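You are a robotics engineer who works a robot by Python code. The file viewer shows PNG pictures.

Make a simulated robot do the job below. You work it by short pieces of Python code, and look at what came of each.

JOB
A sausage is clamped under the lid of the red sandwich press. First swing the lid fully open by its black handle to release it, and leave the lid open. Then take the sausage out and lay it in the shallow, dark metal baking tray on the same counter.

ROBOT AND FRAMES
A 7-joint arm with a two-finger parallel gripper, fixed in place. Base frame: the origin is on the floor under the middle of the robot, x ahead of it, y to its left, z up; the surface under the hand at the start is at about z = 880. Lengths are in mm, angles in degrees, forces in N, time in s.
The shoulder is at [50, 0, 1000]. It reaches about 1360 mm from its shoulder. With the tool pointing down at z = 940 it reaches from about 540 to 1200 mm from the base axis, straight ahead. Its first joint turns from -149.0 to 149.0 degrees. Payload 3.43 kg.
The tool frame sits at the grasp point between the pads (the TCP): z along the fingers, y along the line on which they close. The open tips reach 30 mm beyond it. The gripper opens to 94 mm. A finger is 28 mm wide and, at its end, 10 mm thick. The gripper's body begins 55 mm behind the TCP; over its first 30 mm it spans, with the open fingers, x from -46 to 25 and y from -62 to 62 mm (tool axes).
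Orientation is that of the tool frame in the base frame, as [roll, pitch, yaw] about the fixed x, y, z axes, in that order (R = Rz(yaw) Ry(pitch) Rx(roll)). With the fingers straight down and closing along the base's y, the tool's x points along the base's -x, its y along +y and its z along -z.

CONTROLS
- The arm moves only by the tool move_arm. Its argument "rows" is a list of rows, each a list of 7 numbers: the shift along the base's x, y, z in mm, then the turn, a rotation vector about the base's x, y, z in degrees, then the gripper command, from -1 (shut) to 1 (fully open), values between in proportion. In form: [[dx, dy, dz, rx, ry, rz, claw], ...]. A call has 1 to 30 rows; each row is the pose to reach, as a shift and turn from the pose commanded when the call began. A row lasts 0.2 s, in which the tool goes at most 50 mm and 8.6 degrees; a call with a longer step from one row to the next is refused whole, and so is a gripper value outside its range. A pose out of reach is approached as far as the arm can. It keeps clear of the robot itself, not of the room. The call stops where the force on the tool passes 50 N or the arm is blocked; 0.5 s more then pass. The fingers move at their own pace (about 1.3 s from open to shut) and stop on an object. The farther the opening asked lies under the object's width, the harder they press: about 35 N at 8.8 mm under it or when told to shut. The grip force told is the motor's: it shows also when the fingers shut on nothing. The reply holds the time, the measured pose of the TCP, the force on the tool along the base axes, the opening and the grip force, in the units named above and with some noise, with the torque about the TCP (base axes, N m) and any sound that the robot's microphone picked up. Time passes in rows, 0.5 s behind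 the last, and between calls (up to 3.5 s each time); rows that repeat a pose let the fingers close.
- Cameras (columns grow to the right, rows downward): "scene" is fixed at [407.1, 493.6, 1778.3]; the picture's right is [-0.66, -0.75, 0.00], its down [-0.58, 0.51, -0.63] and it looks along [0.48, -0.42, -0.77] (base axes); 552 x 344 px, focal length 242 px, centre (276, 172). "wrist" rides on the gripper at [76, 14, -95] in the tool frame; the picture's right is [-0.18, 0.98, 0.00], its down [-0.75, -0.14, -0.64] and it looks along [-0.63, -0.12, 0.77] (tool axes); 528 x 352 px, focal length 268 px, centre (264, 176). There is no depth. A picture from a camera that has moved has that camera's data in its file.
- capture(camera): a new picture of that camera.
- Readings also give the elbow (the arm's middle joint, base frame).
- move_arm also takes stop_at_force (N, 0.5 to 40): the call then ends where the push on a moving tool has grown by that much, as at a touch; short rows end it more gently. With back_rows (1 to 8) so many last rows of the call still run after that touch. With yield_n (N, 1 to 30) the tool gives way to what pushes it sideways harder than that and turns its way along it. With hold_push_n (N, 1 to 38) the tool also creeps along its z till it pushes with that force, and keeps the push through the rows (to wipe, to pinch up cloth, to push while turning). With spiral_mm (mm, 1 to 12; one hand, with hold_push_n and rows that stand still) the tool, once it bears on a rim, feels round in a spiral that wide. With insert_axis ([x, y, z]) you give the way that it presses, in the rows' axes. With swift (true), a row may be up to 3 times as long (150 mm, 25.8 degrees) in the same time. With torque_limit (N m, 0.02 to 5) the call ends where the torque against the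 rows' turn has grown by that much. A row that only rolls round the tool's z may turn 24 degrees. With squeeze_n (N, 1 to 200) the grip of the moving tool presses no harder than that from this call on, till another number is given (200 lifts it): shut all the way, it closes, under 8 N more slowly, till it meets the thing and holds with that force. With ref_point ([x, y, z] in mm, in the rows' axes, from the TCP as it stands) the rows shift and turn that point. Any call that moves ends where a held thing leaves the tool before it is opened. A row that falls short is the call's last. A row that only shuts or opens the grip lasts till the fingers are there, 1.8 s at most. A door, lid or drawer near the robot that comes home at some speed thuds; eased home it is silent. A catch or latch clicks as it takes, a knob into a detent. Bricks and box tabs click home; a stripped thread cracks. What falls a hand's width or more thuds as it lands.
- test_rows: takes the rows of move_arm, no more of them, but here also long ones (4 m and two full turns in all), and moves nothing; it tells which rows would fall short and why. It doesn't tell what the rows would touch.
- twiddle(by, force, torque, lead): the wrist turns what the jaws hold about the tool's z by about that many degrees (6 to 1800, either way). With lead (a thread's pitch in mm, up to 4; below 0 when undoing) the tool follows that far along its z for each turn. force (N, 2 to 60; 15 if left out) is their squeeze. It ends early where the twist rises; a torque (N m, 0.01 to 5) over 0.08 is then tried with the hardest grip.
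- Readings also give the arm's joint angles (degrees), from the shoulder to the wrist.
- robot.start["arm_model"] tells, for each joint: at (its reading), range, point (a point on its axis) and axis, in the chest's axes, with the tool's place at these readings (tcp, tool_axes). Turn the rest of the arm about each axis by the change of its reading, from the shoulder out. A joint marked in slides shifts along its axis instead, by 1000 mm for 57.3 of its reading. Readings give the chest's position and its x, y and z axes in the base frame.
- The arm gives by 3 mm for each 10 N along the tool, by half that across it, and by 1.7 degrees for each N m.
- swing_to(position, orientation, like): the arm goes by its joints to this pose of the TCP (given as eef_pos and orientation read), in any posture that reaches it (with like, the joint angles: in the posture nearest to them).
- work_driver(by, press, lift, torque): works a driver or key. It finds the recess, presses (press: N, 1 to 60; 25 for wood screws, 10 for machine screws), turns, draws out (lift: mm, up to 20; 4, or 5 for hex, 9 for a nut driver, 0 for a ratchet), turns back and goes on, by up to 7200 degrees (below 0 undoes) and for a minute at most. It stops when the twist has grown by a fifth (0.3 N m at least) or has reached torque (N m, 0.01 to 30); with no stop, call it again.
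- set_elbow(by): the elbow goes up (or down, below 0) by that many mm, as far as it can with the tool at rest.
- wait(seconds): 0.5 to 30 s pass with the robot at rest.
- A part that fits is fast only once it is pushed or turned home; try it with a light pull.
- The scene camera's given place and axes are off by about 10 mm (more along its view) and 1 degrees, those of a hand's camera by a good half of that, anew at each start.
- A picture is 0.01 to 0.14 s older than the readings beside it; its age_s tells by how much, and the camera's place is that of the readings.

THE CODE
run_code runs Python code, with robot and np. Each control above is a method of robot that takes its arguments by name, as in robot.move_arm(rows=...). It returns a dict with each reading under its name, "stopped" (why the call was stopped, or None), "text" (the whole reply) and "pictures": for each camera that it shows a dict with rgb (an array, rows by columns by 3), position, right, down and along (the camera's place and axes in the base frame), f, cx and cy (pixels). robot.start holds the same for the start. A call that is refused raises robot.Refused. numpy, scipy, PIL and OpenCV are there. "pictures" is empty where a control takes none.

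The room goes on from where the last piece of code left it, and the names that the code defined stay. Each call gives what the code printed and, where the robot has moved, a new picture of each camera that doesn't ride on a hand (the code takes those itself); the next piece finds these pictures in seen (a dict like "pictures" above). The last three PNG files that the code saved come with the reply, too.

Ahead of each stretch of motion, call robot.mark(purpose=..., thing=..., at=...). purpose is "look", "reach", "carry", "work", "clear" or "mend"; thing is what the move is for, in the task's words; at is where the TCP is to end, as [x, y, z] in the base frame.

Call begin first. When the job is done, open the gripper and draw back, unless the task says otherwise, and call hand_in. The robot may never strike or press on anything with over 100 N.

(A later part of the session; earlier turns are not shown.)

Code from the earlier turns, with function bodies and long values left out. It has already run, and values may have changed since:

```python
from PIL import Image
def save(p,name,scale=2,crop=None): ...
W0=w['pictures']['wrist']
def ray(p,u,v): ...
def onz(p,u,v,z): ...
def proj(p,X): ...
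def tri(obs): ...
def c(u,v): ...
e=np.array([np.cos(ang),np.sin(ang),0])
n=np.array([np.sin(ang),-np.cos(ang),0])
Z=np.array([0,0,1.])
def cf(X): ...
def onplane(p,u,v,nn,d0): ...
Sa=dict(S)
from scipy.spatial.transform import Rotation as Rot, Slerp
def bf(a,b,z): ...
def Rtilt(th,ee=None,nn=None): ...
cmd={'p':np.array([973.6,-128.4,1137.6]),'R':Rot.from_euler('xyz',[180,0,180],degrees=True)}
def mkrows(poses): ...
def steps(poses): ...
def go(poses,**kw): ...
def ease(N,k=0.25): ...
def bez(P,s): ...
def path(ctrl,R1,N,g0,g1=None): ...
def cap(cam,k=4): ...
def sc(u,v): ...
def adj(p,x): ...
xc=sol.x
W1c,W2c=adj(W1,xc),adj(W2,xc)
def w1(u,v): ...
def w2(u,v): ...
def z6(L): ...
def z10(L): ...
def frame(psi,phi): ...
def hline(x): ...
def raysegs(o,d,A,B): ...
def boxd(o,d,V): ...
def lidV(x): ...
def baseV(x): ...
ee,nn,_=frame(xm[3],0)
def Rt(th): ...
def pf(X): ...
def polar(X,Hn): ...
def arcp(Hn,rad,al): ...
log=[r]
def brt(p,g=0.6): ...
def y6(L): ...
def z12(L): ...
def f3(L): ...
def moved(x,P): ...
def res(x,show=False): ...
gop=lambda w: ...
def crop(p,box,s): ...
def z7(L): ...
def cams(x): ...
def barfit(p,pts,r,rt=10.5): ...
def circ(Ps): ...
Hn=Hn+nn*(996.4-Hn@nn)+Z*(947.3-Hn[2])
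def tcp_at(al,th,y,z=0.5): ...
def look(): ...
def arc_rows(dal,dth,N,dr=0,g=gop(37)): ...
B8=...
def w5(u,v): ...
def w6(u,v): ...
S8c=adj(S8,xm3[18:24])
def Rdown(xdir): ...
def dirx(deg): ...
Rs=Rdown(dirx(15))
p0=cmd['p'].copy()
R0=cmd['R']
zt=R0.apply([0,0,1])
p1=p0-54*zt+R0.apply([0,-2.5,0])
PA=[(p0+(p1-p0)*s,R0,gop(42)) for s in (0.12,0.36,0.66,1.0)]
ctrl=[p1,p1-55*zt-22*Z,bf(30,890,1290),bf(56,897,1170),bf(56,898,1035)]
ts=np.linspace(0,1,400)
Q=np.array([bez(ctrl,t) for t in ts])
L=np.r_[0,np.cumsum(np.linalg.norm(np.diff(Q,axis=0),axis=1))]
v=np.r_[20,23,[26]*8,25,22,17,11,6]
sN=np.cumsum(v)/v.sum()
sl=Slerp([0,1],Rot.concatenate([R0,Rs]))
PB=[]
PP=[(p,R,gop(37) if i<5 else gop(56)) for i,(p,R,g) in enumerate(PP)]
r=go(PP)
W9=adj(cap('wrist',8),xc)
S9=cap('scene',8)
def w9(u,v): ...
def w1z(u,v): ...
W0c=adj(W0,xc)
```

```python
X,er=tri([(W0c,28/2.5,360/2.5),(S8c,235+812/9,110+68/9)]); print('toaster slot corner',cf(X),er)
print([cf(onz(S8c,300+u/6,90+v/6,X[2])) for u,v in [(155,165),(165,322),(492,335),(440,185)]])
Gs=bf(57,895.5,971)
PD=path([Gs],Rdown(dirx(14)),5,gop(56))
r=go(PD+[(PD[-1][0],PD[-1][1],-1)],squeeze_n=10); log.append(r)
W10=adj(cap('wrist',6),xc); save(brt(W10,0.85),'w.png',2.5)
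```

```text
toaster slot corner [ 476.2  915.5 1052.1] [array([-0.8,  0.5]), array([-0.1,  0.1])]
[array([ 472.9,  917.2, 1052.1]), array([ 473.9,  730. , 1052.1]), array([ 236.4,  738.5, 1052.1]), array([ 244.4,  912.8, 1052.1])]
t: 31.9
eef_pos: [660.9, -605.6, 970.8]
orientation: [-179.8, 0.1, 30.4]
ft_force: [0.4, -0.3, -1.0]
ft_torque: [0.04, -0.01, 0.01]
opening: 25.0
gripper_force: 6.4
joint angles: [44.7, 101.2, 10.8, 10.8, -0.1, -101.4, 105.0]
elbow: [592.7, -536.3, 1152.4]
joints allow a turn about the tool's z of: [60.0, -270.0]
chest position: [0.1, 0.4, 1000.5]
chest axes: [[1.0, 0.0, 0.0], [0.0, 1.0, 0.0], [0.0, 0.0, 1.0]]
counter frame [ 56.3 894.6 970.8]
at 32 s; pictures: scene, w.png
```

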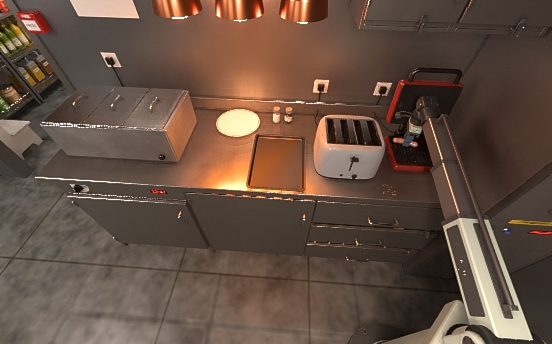

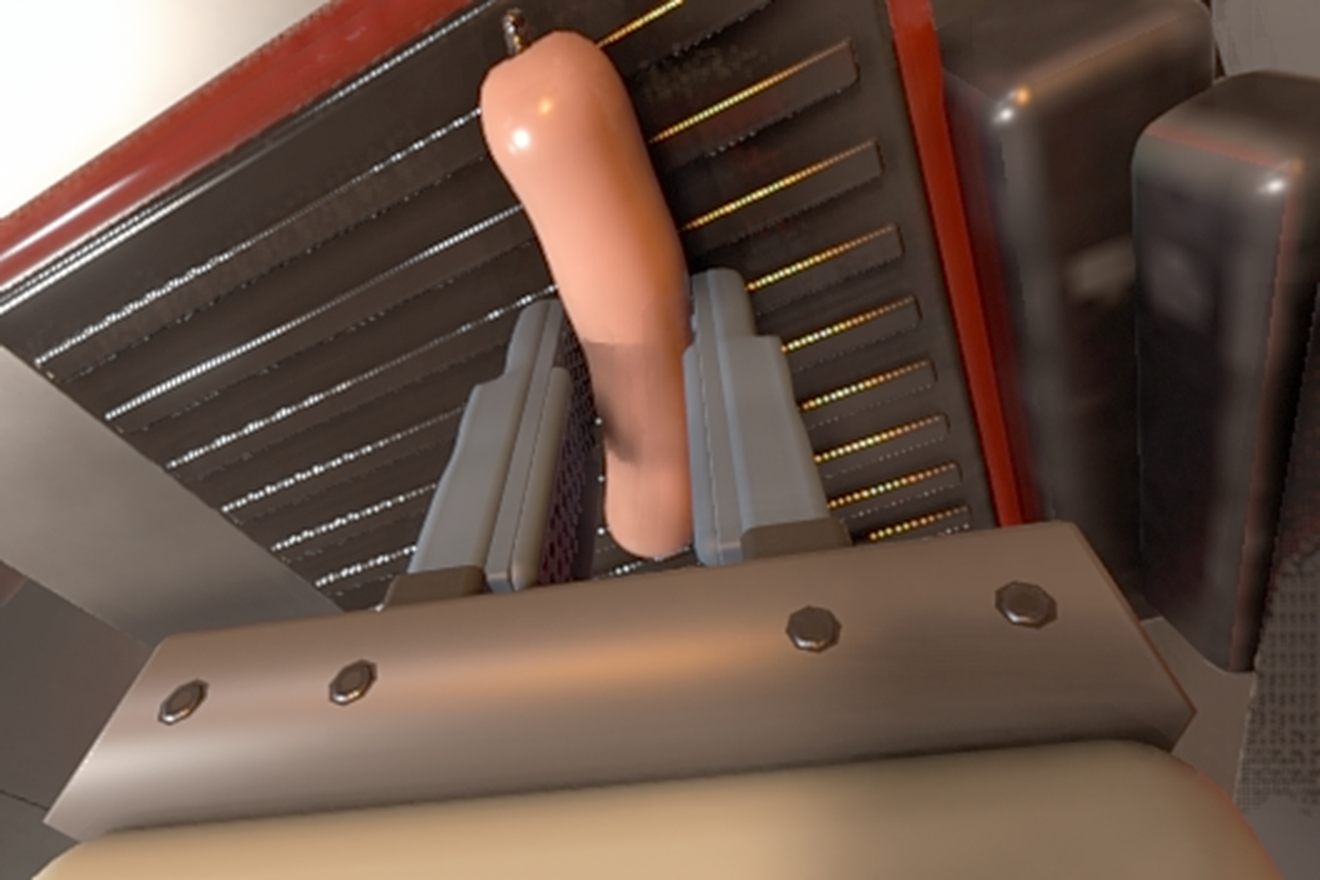

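```python
from scipy.interpolate import BSpline
ctrl=np.array([cmd['p'],bf(57,893,1040),bf(70,865,1150),bf(350,780,1150),bf(690,725,1150),bf(710,722,1020),bf(710,722,945)])
kn=np.r_[[0]*3,np.linspace(0,1,len(ctrl)-2),[1]*3]; sp=BSpline(kn,ctrl,3)
ts=np.linspace(0,1,600); Q=sp(ts); L=np.r_[0,np.cumsum(np.linalg.norm(np.diff(Q,axis=0),axis=1))]
v=np.r_[8,16,26,34,40,[43]*16,38,30,22,14,7]; sN=np.cumsum(v)/v.sum(); print(L[-1],v.sum())
Rp=Rdown(dirx(-5)); sl=Slerp([0,1],Rot.concatenate([cmd['R'],Rp]))
PC=[(sp(np.interp(s*L[-1],L,ts)),sl(np.clip((s-0.15)/0.7,0,1)),-1) for s in sN]
print(steps(PC),[cf(p) for p,R,g in PC])
t=robot.test_rows(rows=mkrows(PC))['text']; print(t)
ok=all(cf(p)[2]>1115 for p,R,g in PC if 150<cf(p)[0]<580)
if 'every row' in t and ok:
    robot.mark(purpose='carry',thing='sausage, to the baking tray',at=list(map(float,bf(710,722,916))))
    r=go(PC); log.append(r)
    W11=adj(cap('wrist',6),xc); save(brt(W11,0.9),'w.png',2.5)
    S11=cap('scene',6); save(brt(S11,0.9),'s.png',5,(220,60,490,220))
```

```text
921.7058993395314 923
(np.float64(42.939364852101384), np.float64(1.2645101377495829)) [array([ 57. , 895.2, 979. ]), array([ 57.3, 894.1, 994.9]), array([  58.9,  891.4, 1020.7]), array([  64.1,  885.7, 1053.7]), array([  78.4,  875.3, 1089.4]), array([ 106.3,  860.9, 1118.2]), array([ 143.1,  846.3, 1134.4]), array([ 182.9,  832.7, 1142.8]), array([ 223.7,  820.1, 1147.1]), array([ 265. ,  808.5, 1149.1]), array([ 306.6,  797.7, 1149.9]), array([ 348.3,  787.7, 1150. ]), array([ 390.2,  778.4, 1150. ]), array([ 432.3,  769.7, 1149.6]), array([ 474.4,  761.6, 1148.4]), array([ 516.6,  753.9, 1145.8]), array([ 558.6,  746.5, 1140.9]), array([ 600. ,  739.6, 1132.2]), array([ 639.6,  733.2, 1116.8]), array([ 672.8,  727.9, 1090.6]), array([ 694.7,  724.4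, 1054.1]), array([ 704.8,  722.8, 1017.6]), array([708.5, 722.2, 987.9]), array([709.7, 722. , 966. ]), array([710., 722., 952.]), array([710., 722., 945.])]
every row is in reach
t: 37.5
eef_pos: [1010.6, -27.1, 944.3]
orientation: [-179.9, -0.2, 49.3]
ft_force: [0.2, -0.1, -0.2]
ft_torque: [-0.02, 0.0, -0.05]
opening: 24.5
gripper_force: 8.9
joint angles: [1.7, 98.5, 13.5, 13.5, 0.2, -98.4, 129.0]
elbow: [911.7, -25.1, 1128.5]
joints allow a turn about the tool's z of: [40.0, -300.0]
chest position: [0.1, 0.4, 1000.5]
chest axes: [[1.0, 0.0, 0.0], [0.0, 1.0, 0.0], [0.0, 0.0, 1.0]]
counter frame [709.4 720.3 944.3]
at 37 s; pictures: scene, w.png, s.png
```

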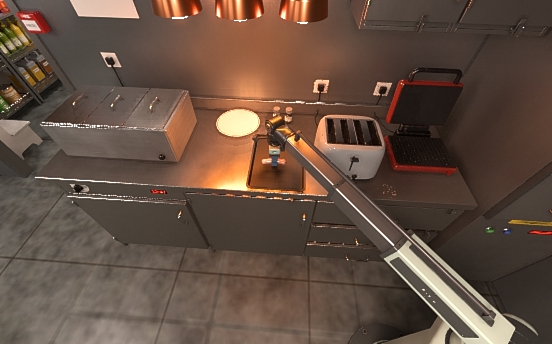

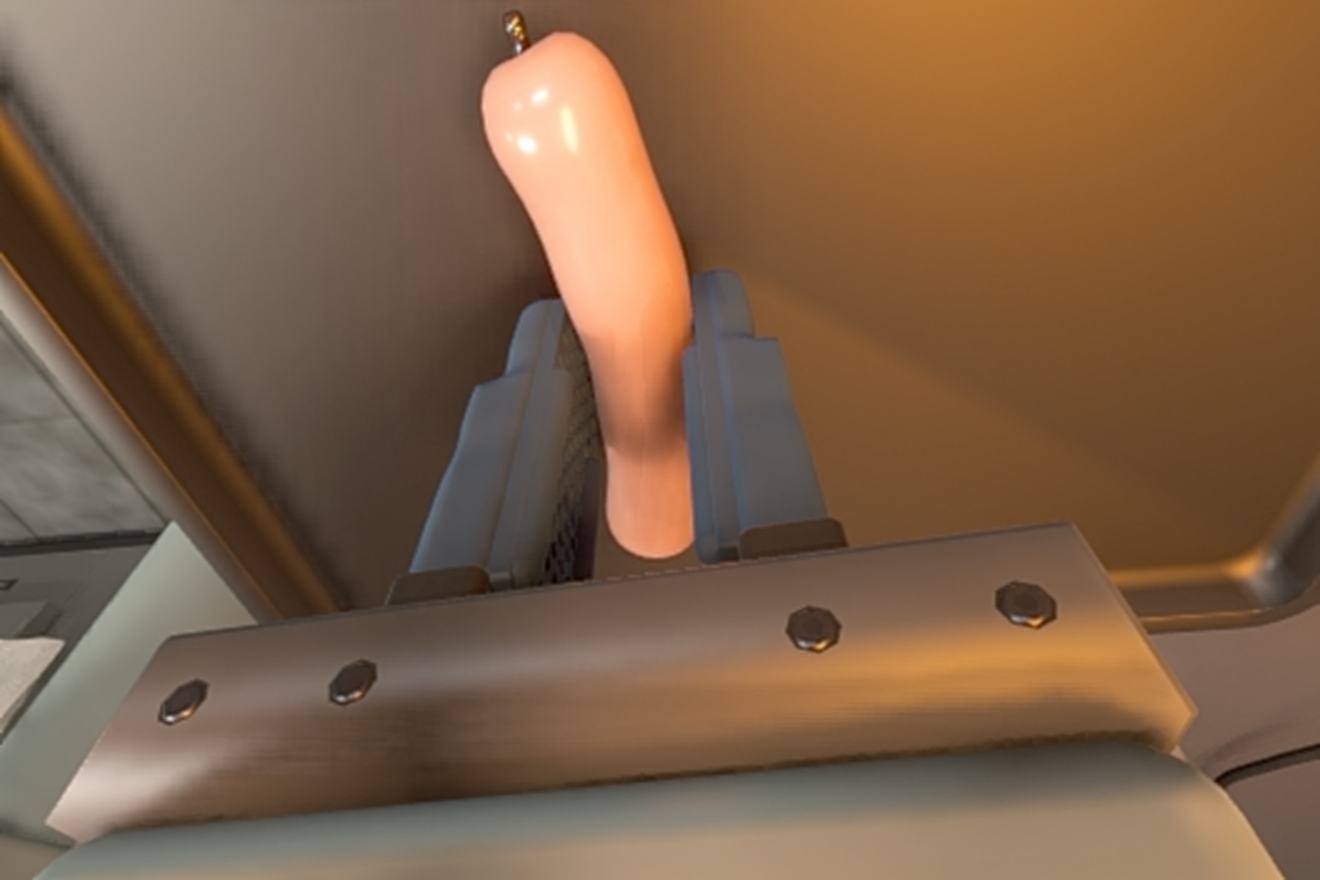

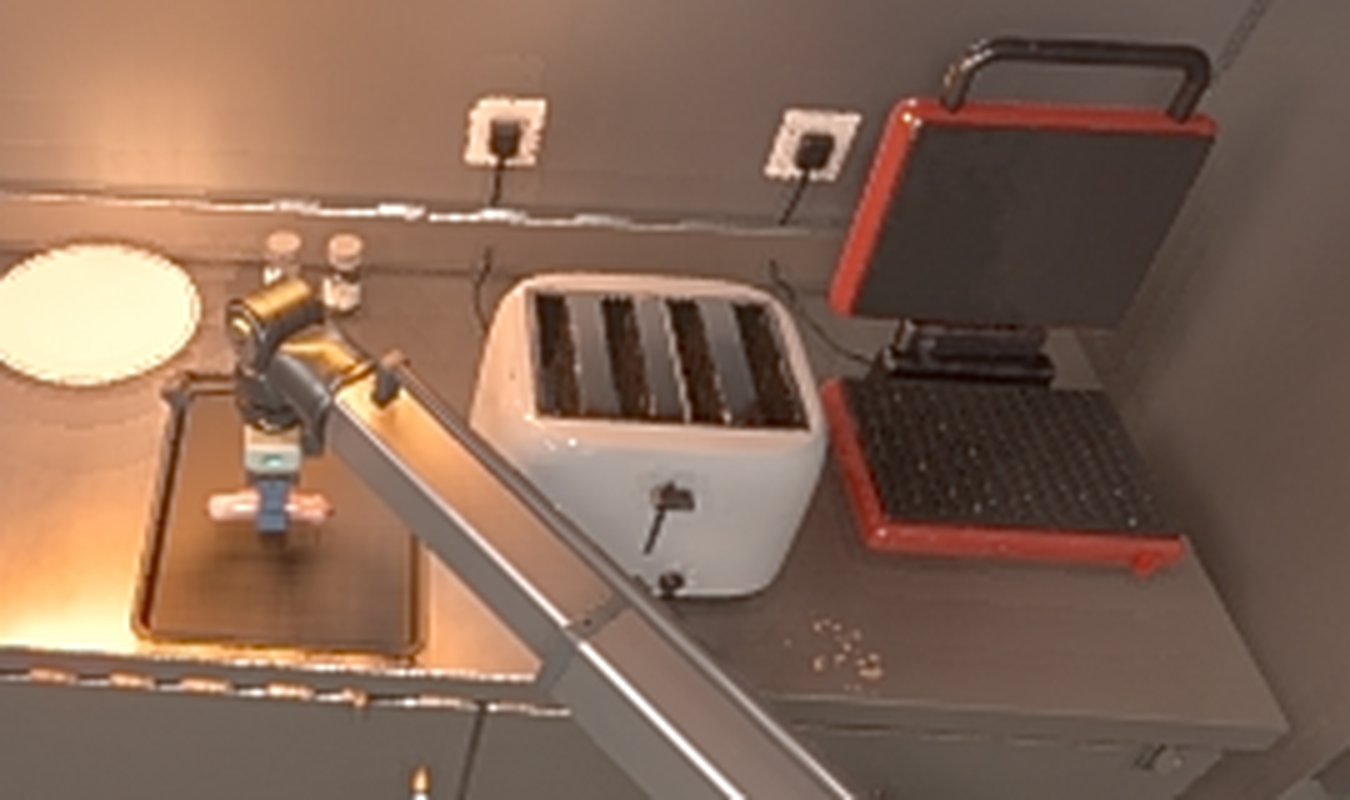

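```python
p0=cmd['p'].copy()
PE=[(p0-Z*d,cmd['R'],-1) for d in (5,10,15,20,24,27,30,32.5,35,37.5,40)]
r=go(PE,stop_at_force=2.5); log.append(r)
W12=adj(cap('wrist',4),xc); save(brt(W12,0.9),'w.png',2.5)
```

```text
t: 39.7
eef_pos: [1011.9, -28.3, 916.4]
orientation: [-179.9, -0.2, 49.3]
ft_force: [0.0, 1.5, -0.1]
ft_torque: [0.01, -0.01, -0.05]
opening: 24.6
gripper_force: 9.6
joint angles: [1.7, 96.9, 13.4, 13.4, 0.2, -96.8, 129.0]
elbow: [912.0, -27.6, 1103.2]
joints allow a turn about the tool's z of: [40.0, -300.0]
chest position: [0.1, 0.4, 1000.5]
chest axes: [[1.0, 0.0, 0.0], [0.0, 1.0, 0.0], [0.0, 0.0, 1.0]]
stopped in row 8: the force on the tool changed by as much as was asked; the commanded pose now lies on the row's line, as far along as the tool got
counter frame [709.5 722.  916.4]
at 40 s; pictures: scene, w.png
```

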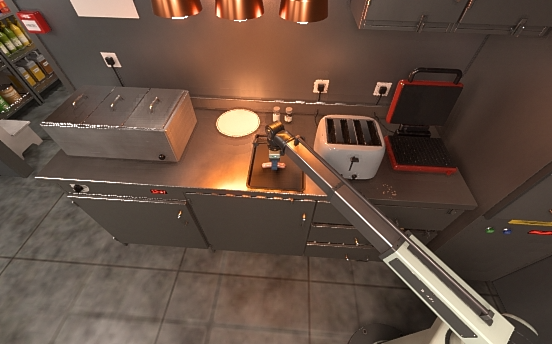

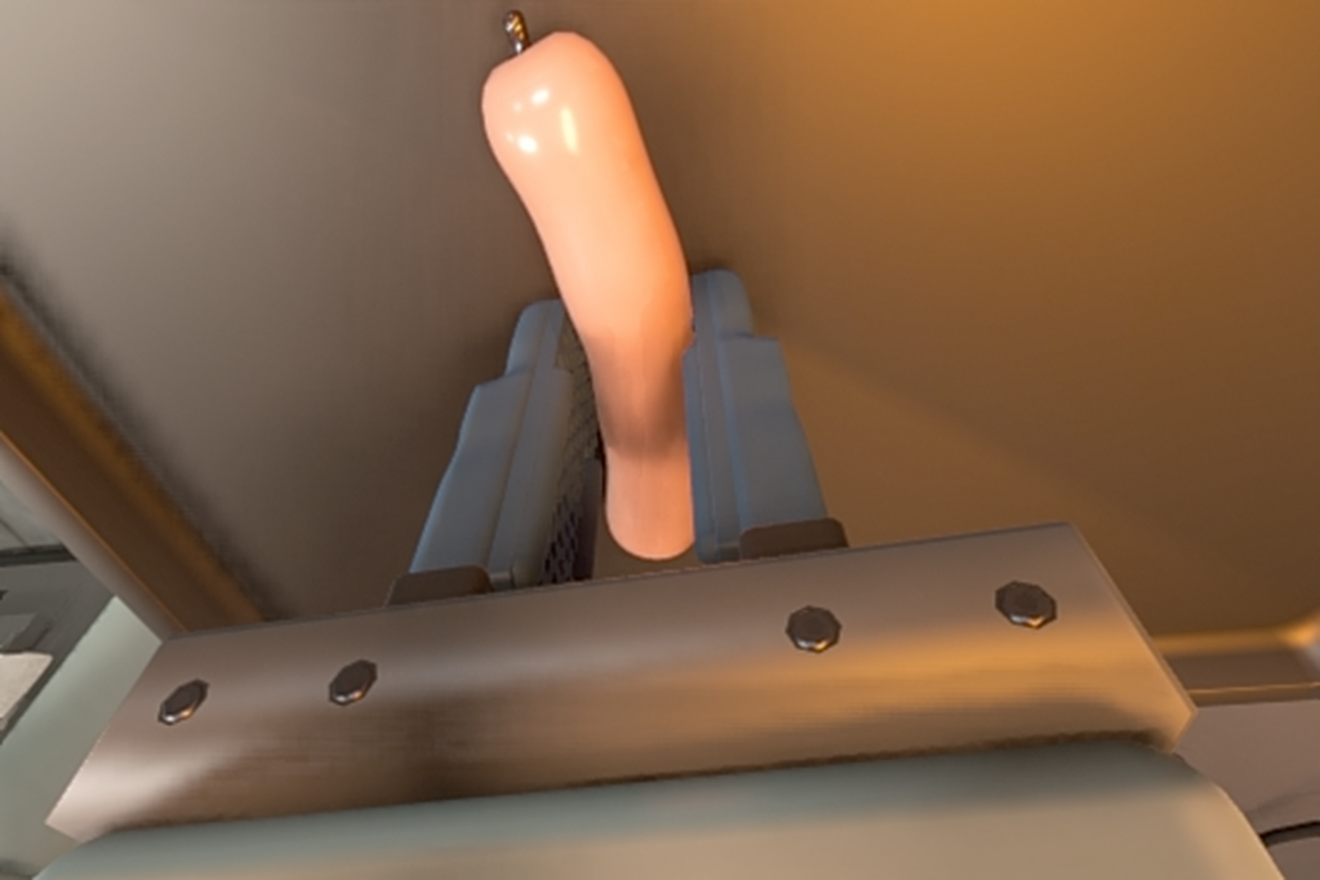

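```python
p0=cmd['p'].copy(); pe=bf(650,640,1130)
robot.mark(purpose='clear',thing='sausage in the baking tray',at=list(map(float,pe)))
PF=[(p0,cmd['R'],gop(55))]+path([p0+Z*110,pe],cmd['R'],9,1)
print(steps(PF))
r=go(PF); log.append(r)
W13=adj(cap('wrist',4),xc); save(brt(W13,0.9),'w.png',2)
S13=cap('scene',8); save(brt(S13,0.9),'s.png',5,(220,60,490,220))
d=np.abs(S13['rgb'].astype(float)-Sa['rgb']*1.0)
Image.fromarray(np.vstack([crop(Sa,(200,60,490,210),4),crop(S13,(200,60,490,210),4)])).save('cmp.png')
```

```text
(np.float64(35.49656873508077), np.float64(0.0))
t: 42.7
eef_pos: [910.8, -10.1, 1130.6]
orientation: [-180.0, -0.2, 49.3]
ft_force: [1.3, 0.5, 0.0]
ft_torque: [-0.02, 0.01, -0.02]
opening: 93.8
gripper_force: 0.2
joint angles: [0.7, 111.0, 12.1, 12.1, 0.2, -110.8, 130.0]
elbow: [816.8, -10.1, 1293.2]
joints allow a turn about the tool's z of: [40.0, -300.0]
chest position: [0.1, 0.4, 1000.5]
chest axes: [[1.0, 0.0, 0.0], [0.0, 1.0, 0.0], [0.0, 0.0, 1.0]]
counter frame [ 649.3  638.8 1130.6]
at 43 s; pictures: scene, w.png, s.png, cmp.png
```

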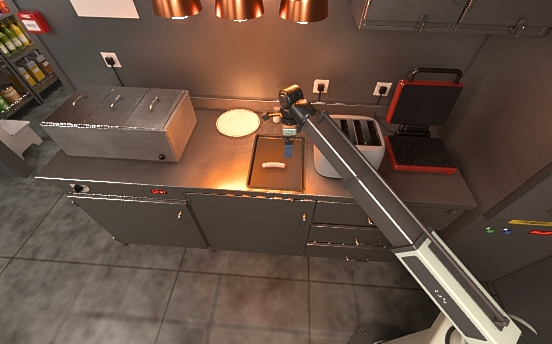

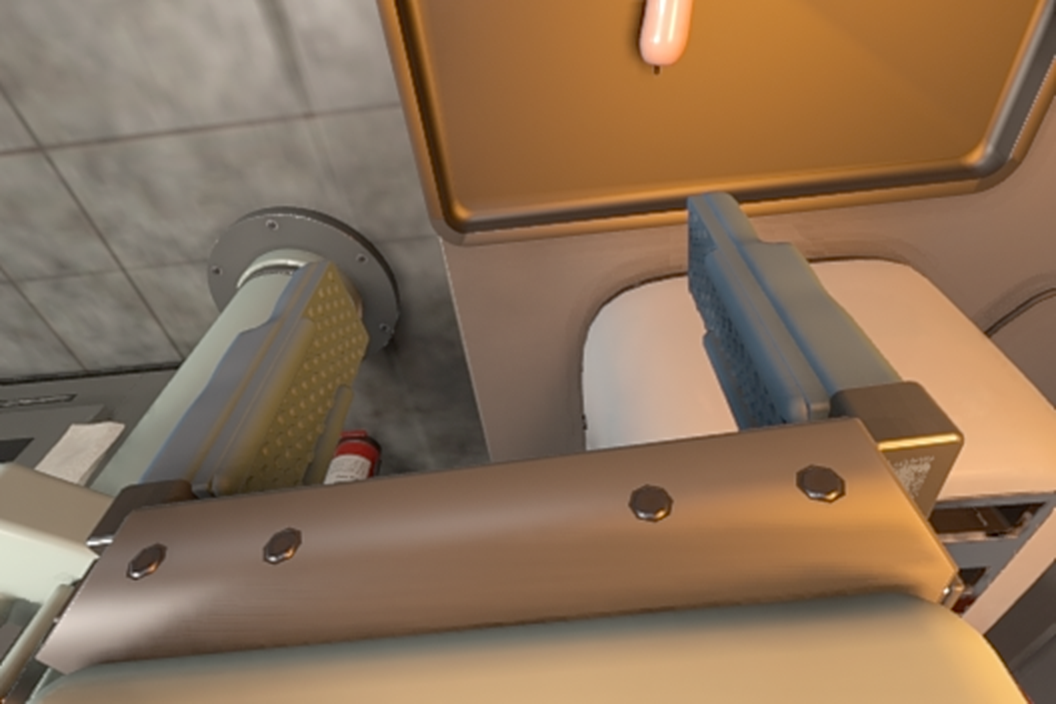

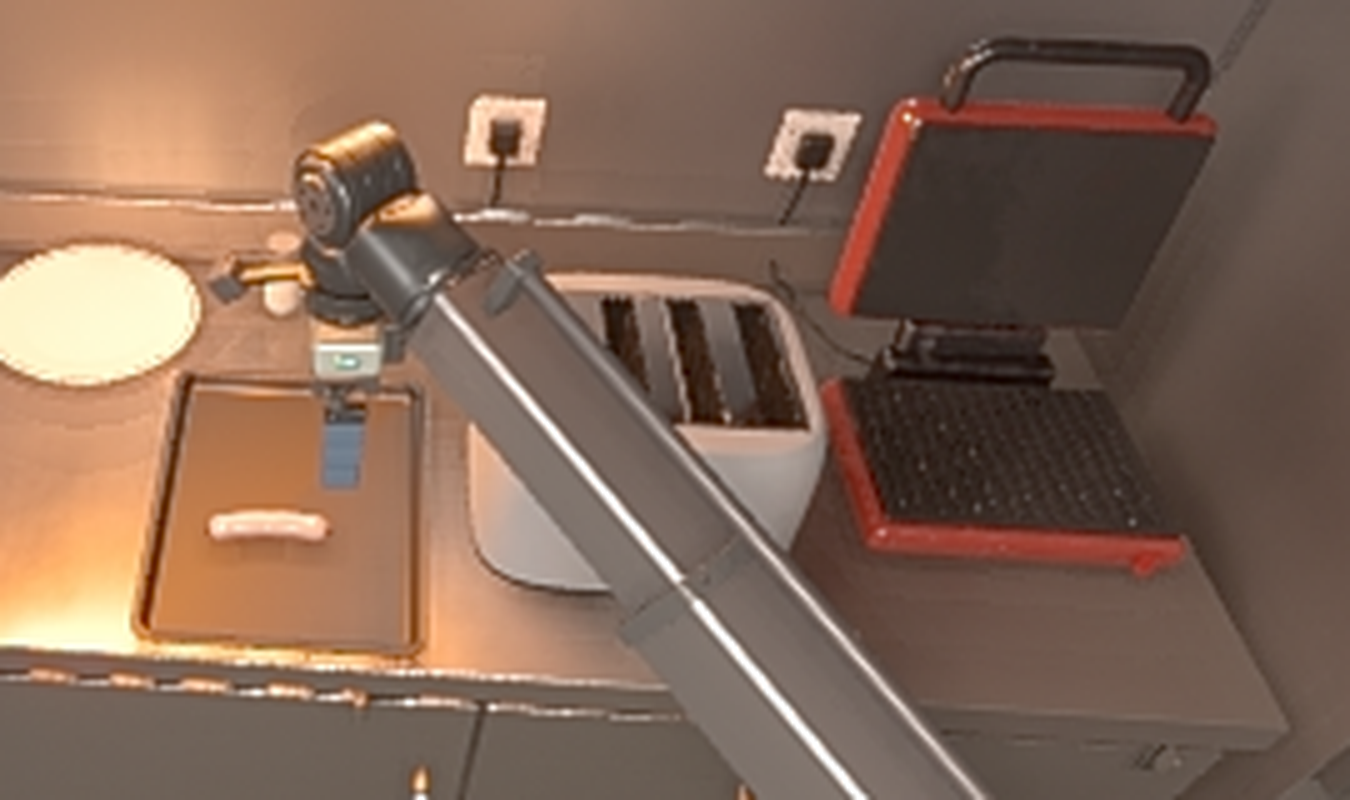

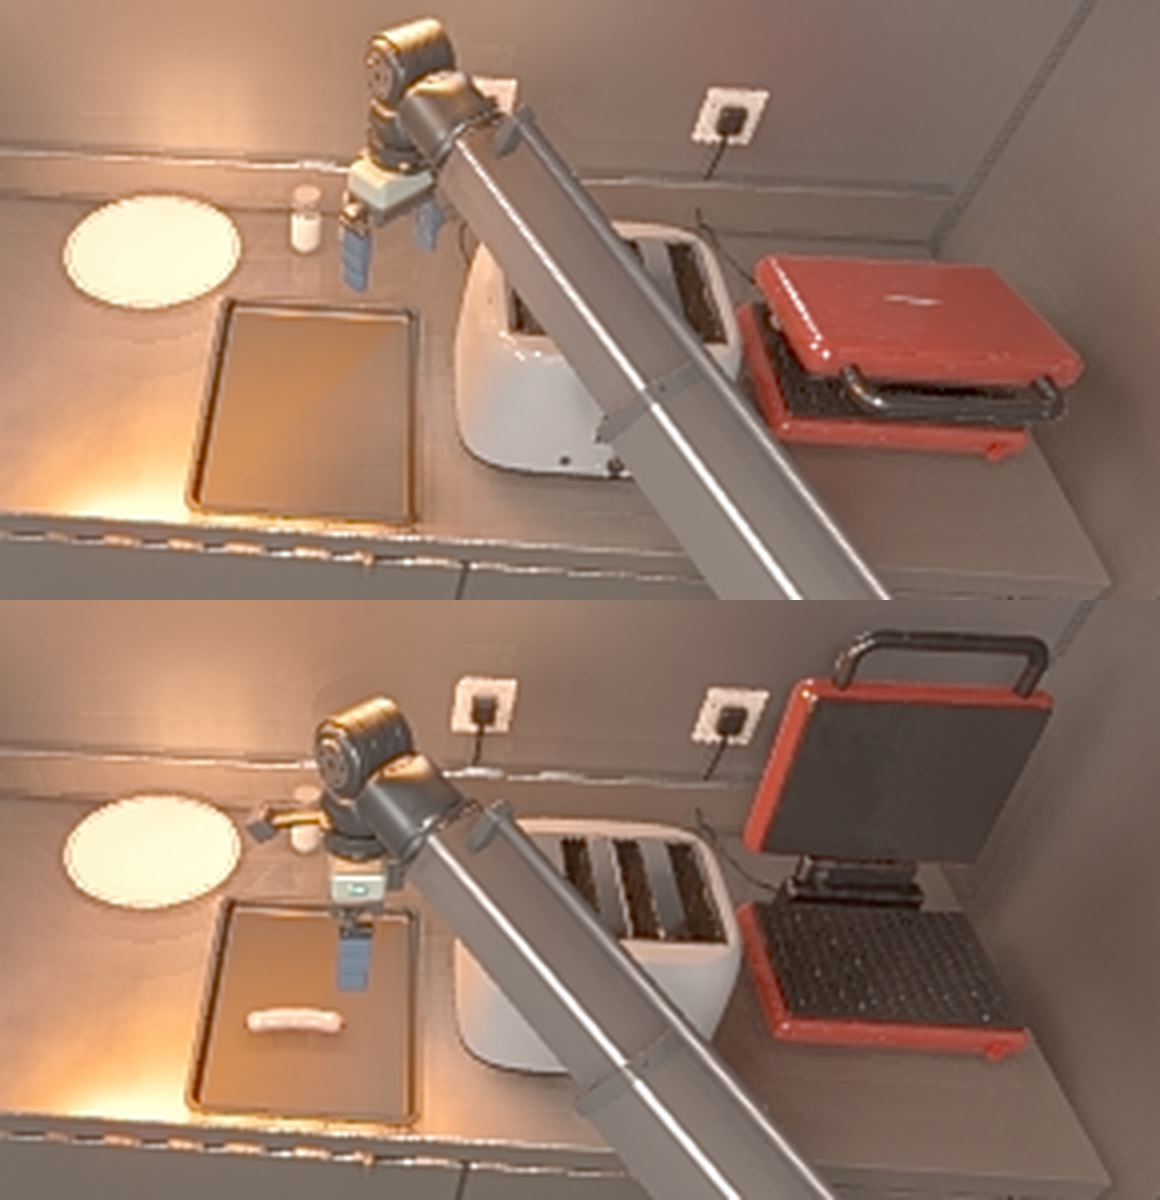

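Request:
hand_in()

```text
Handed in.
```

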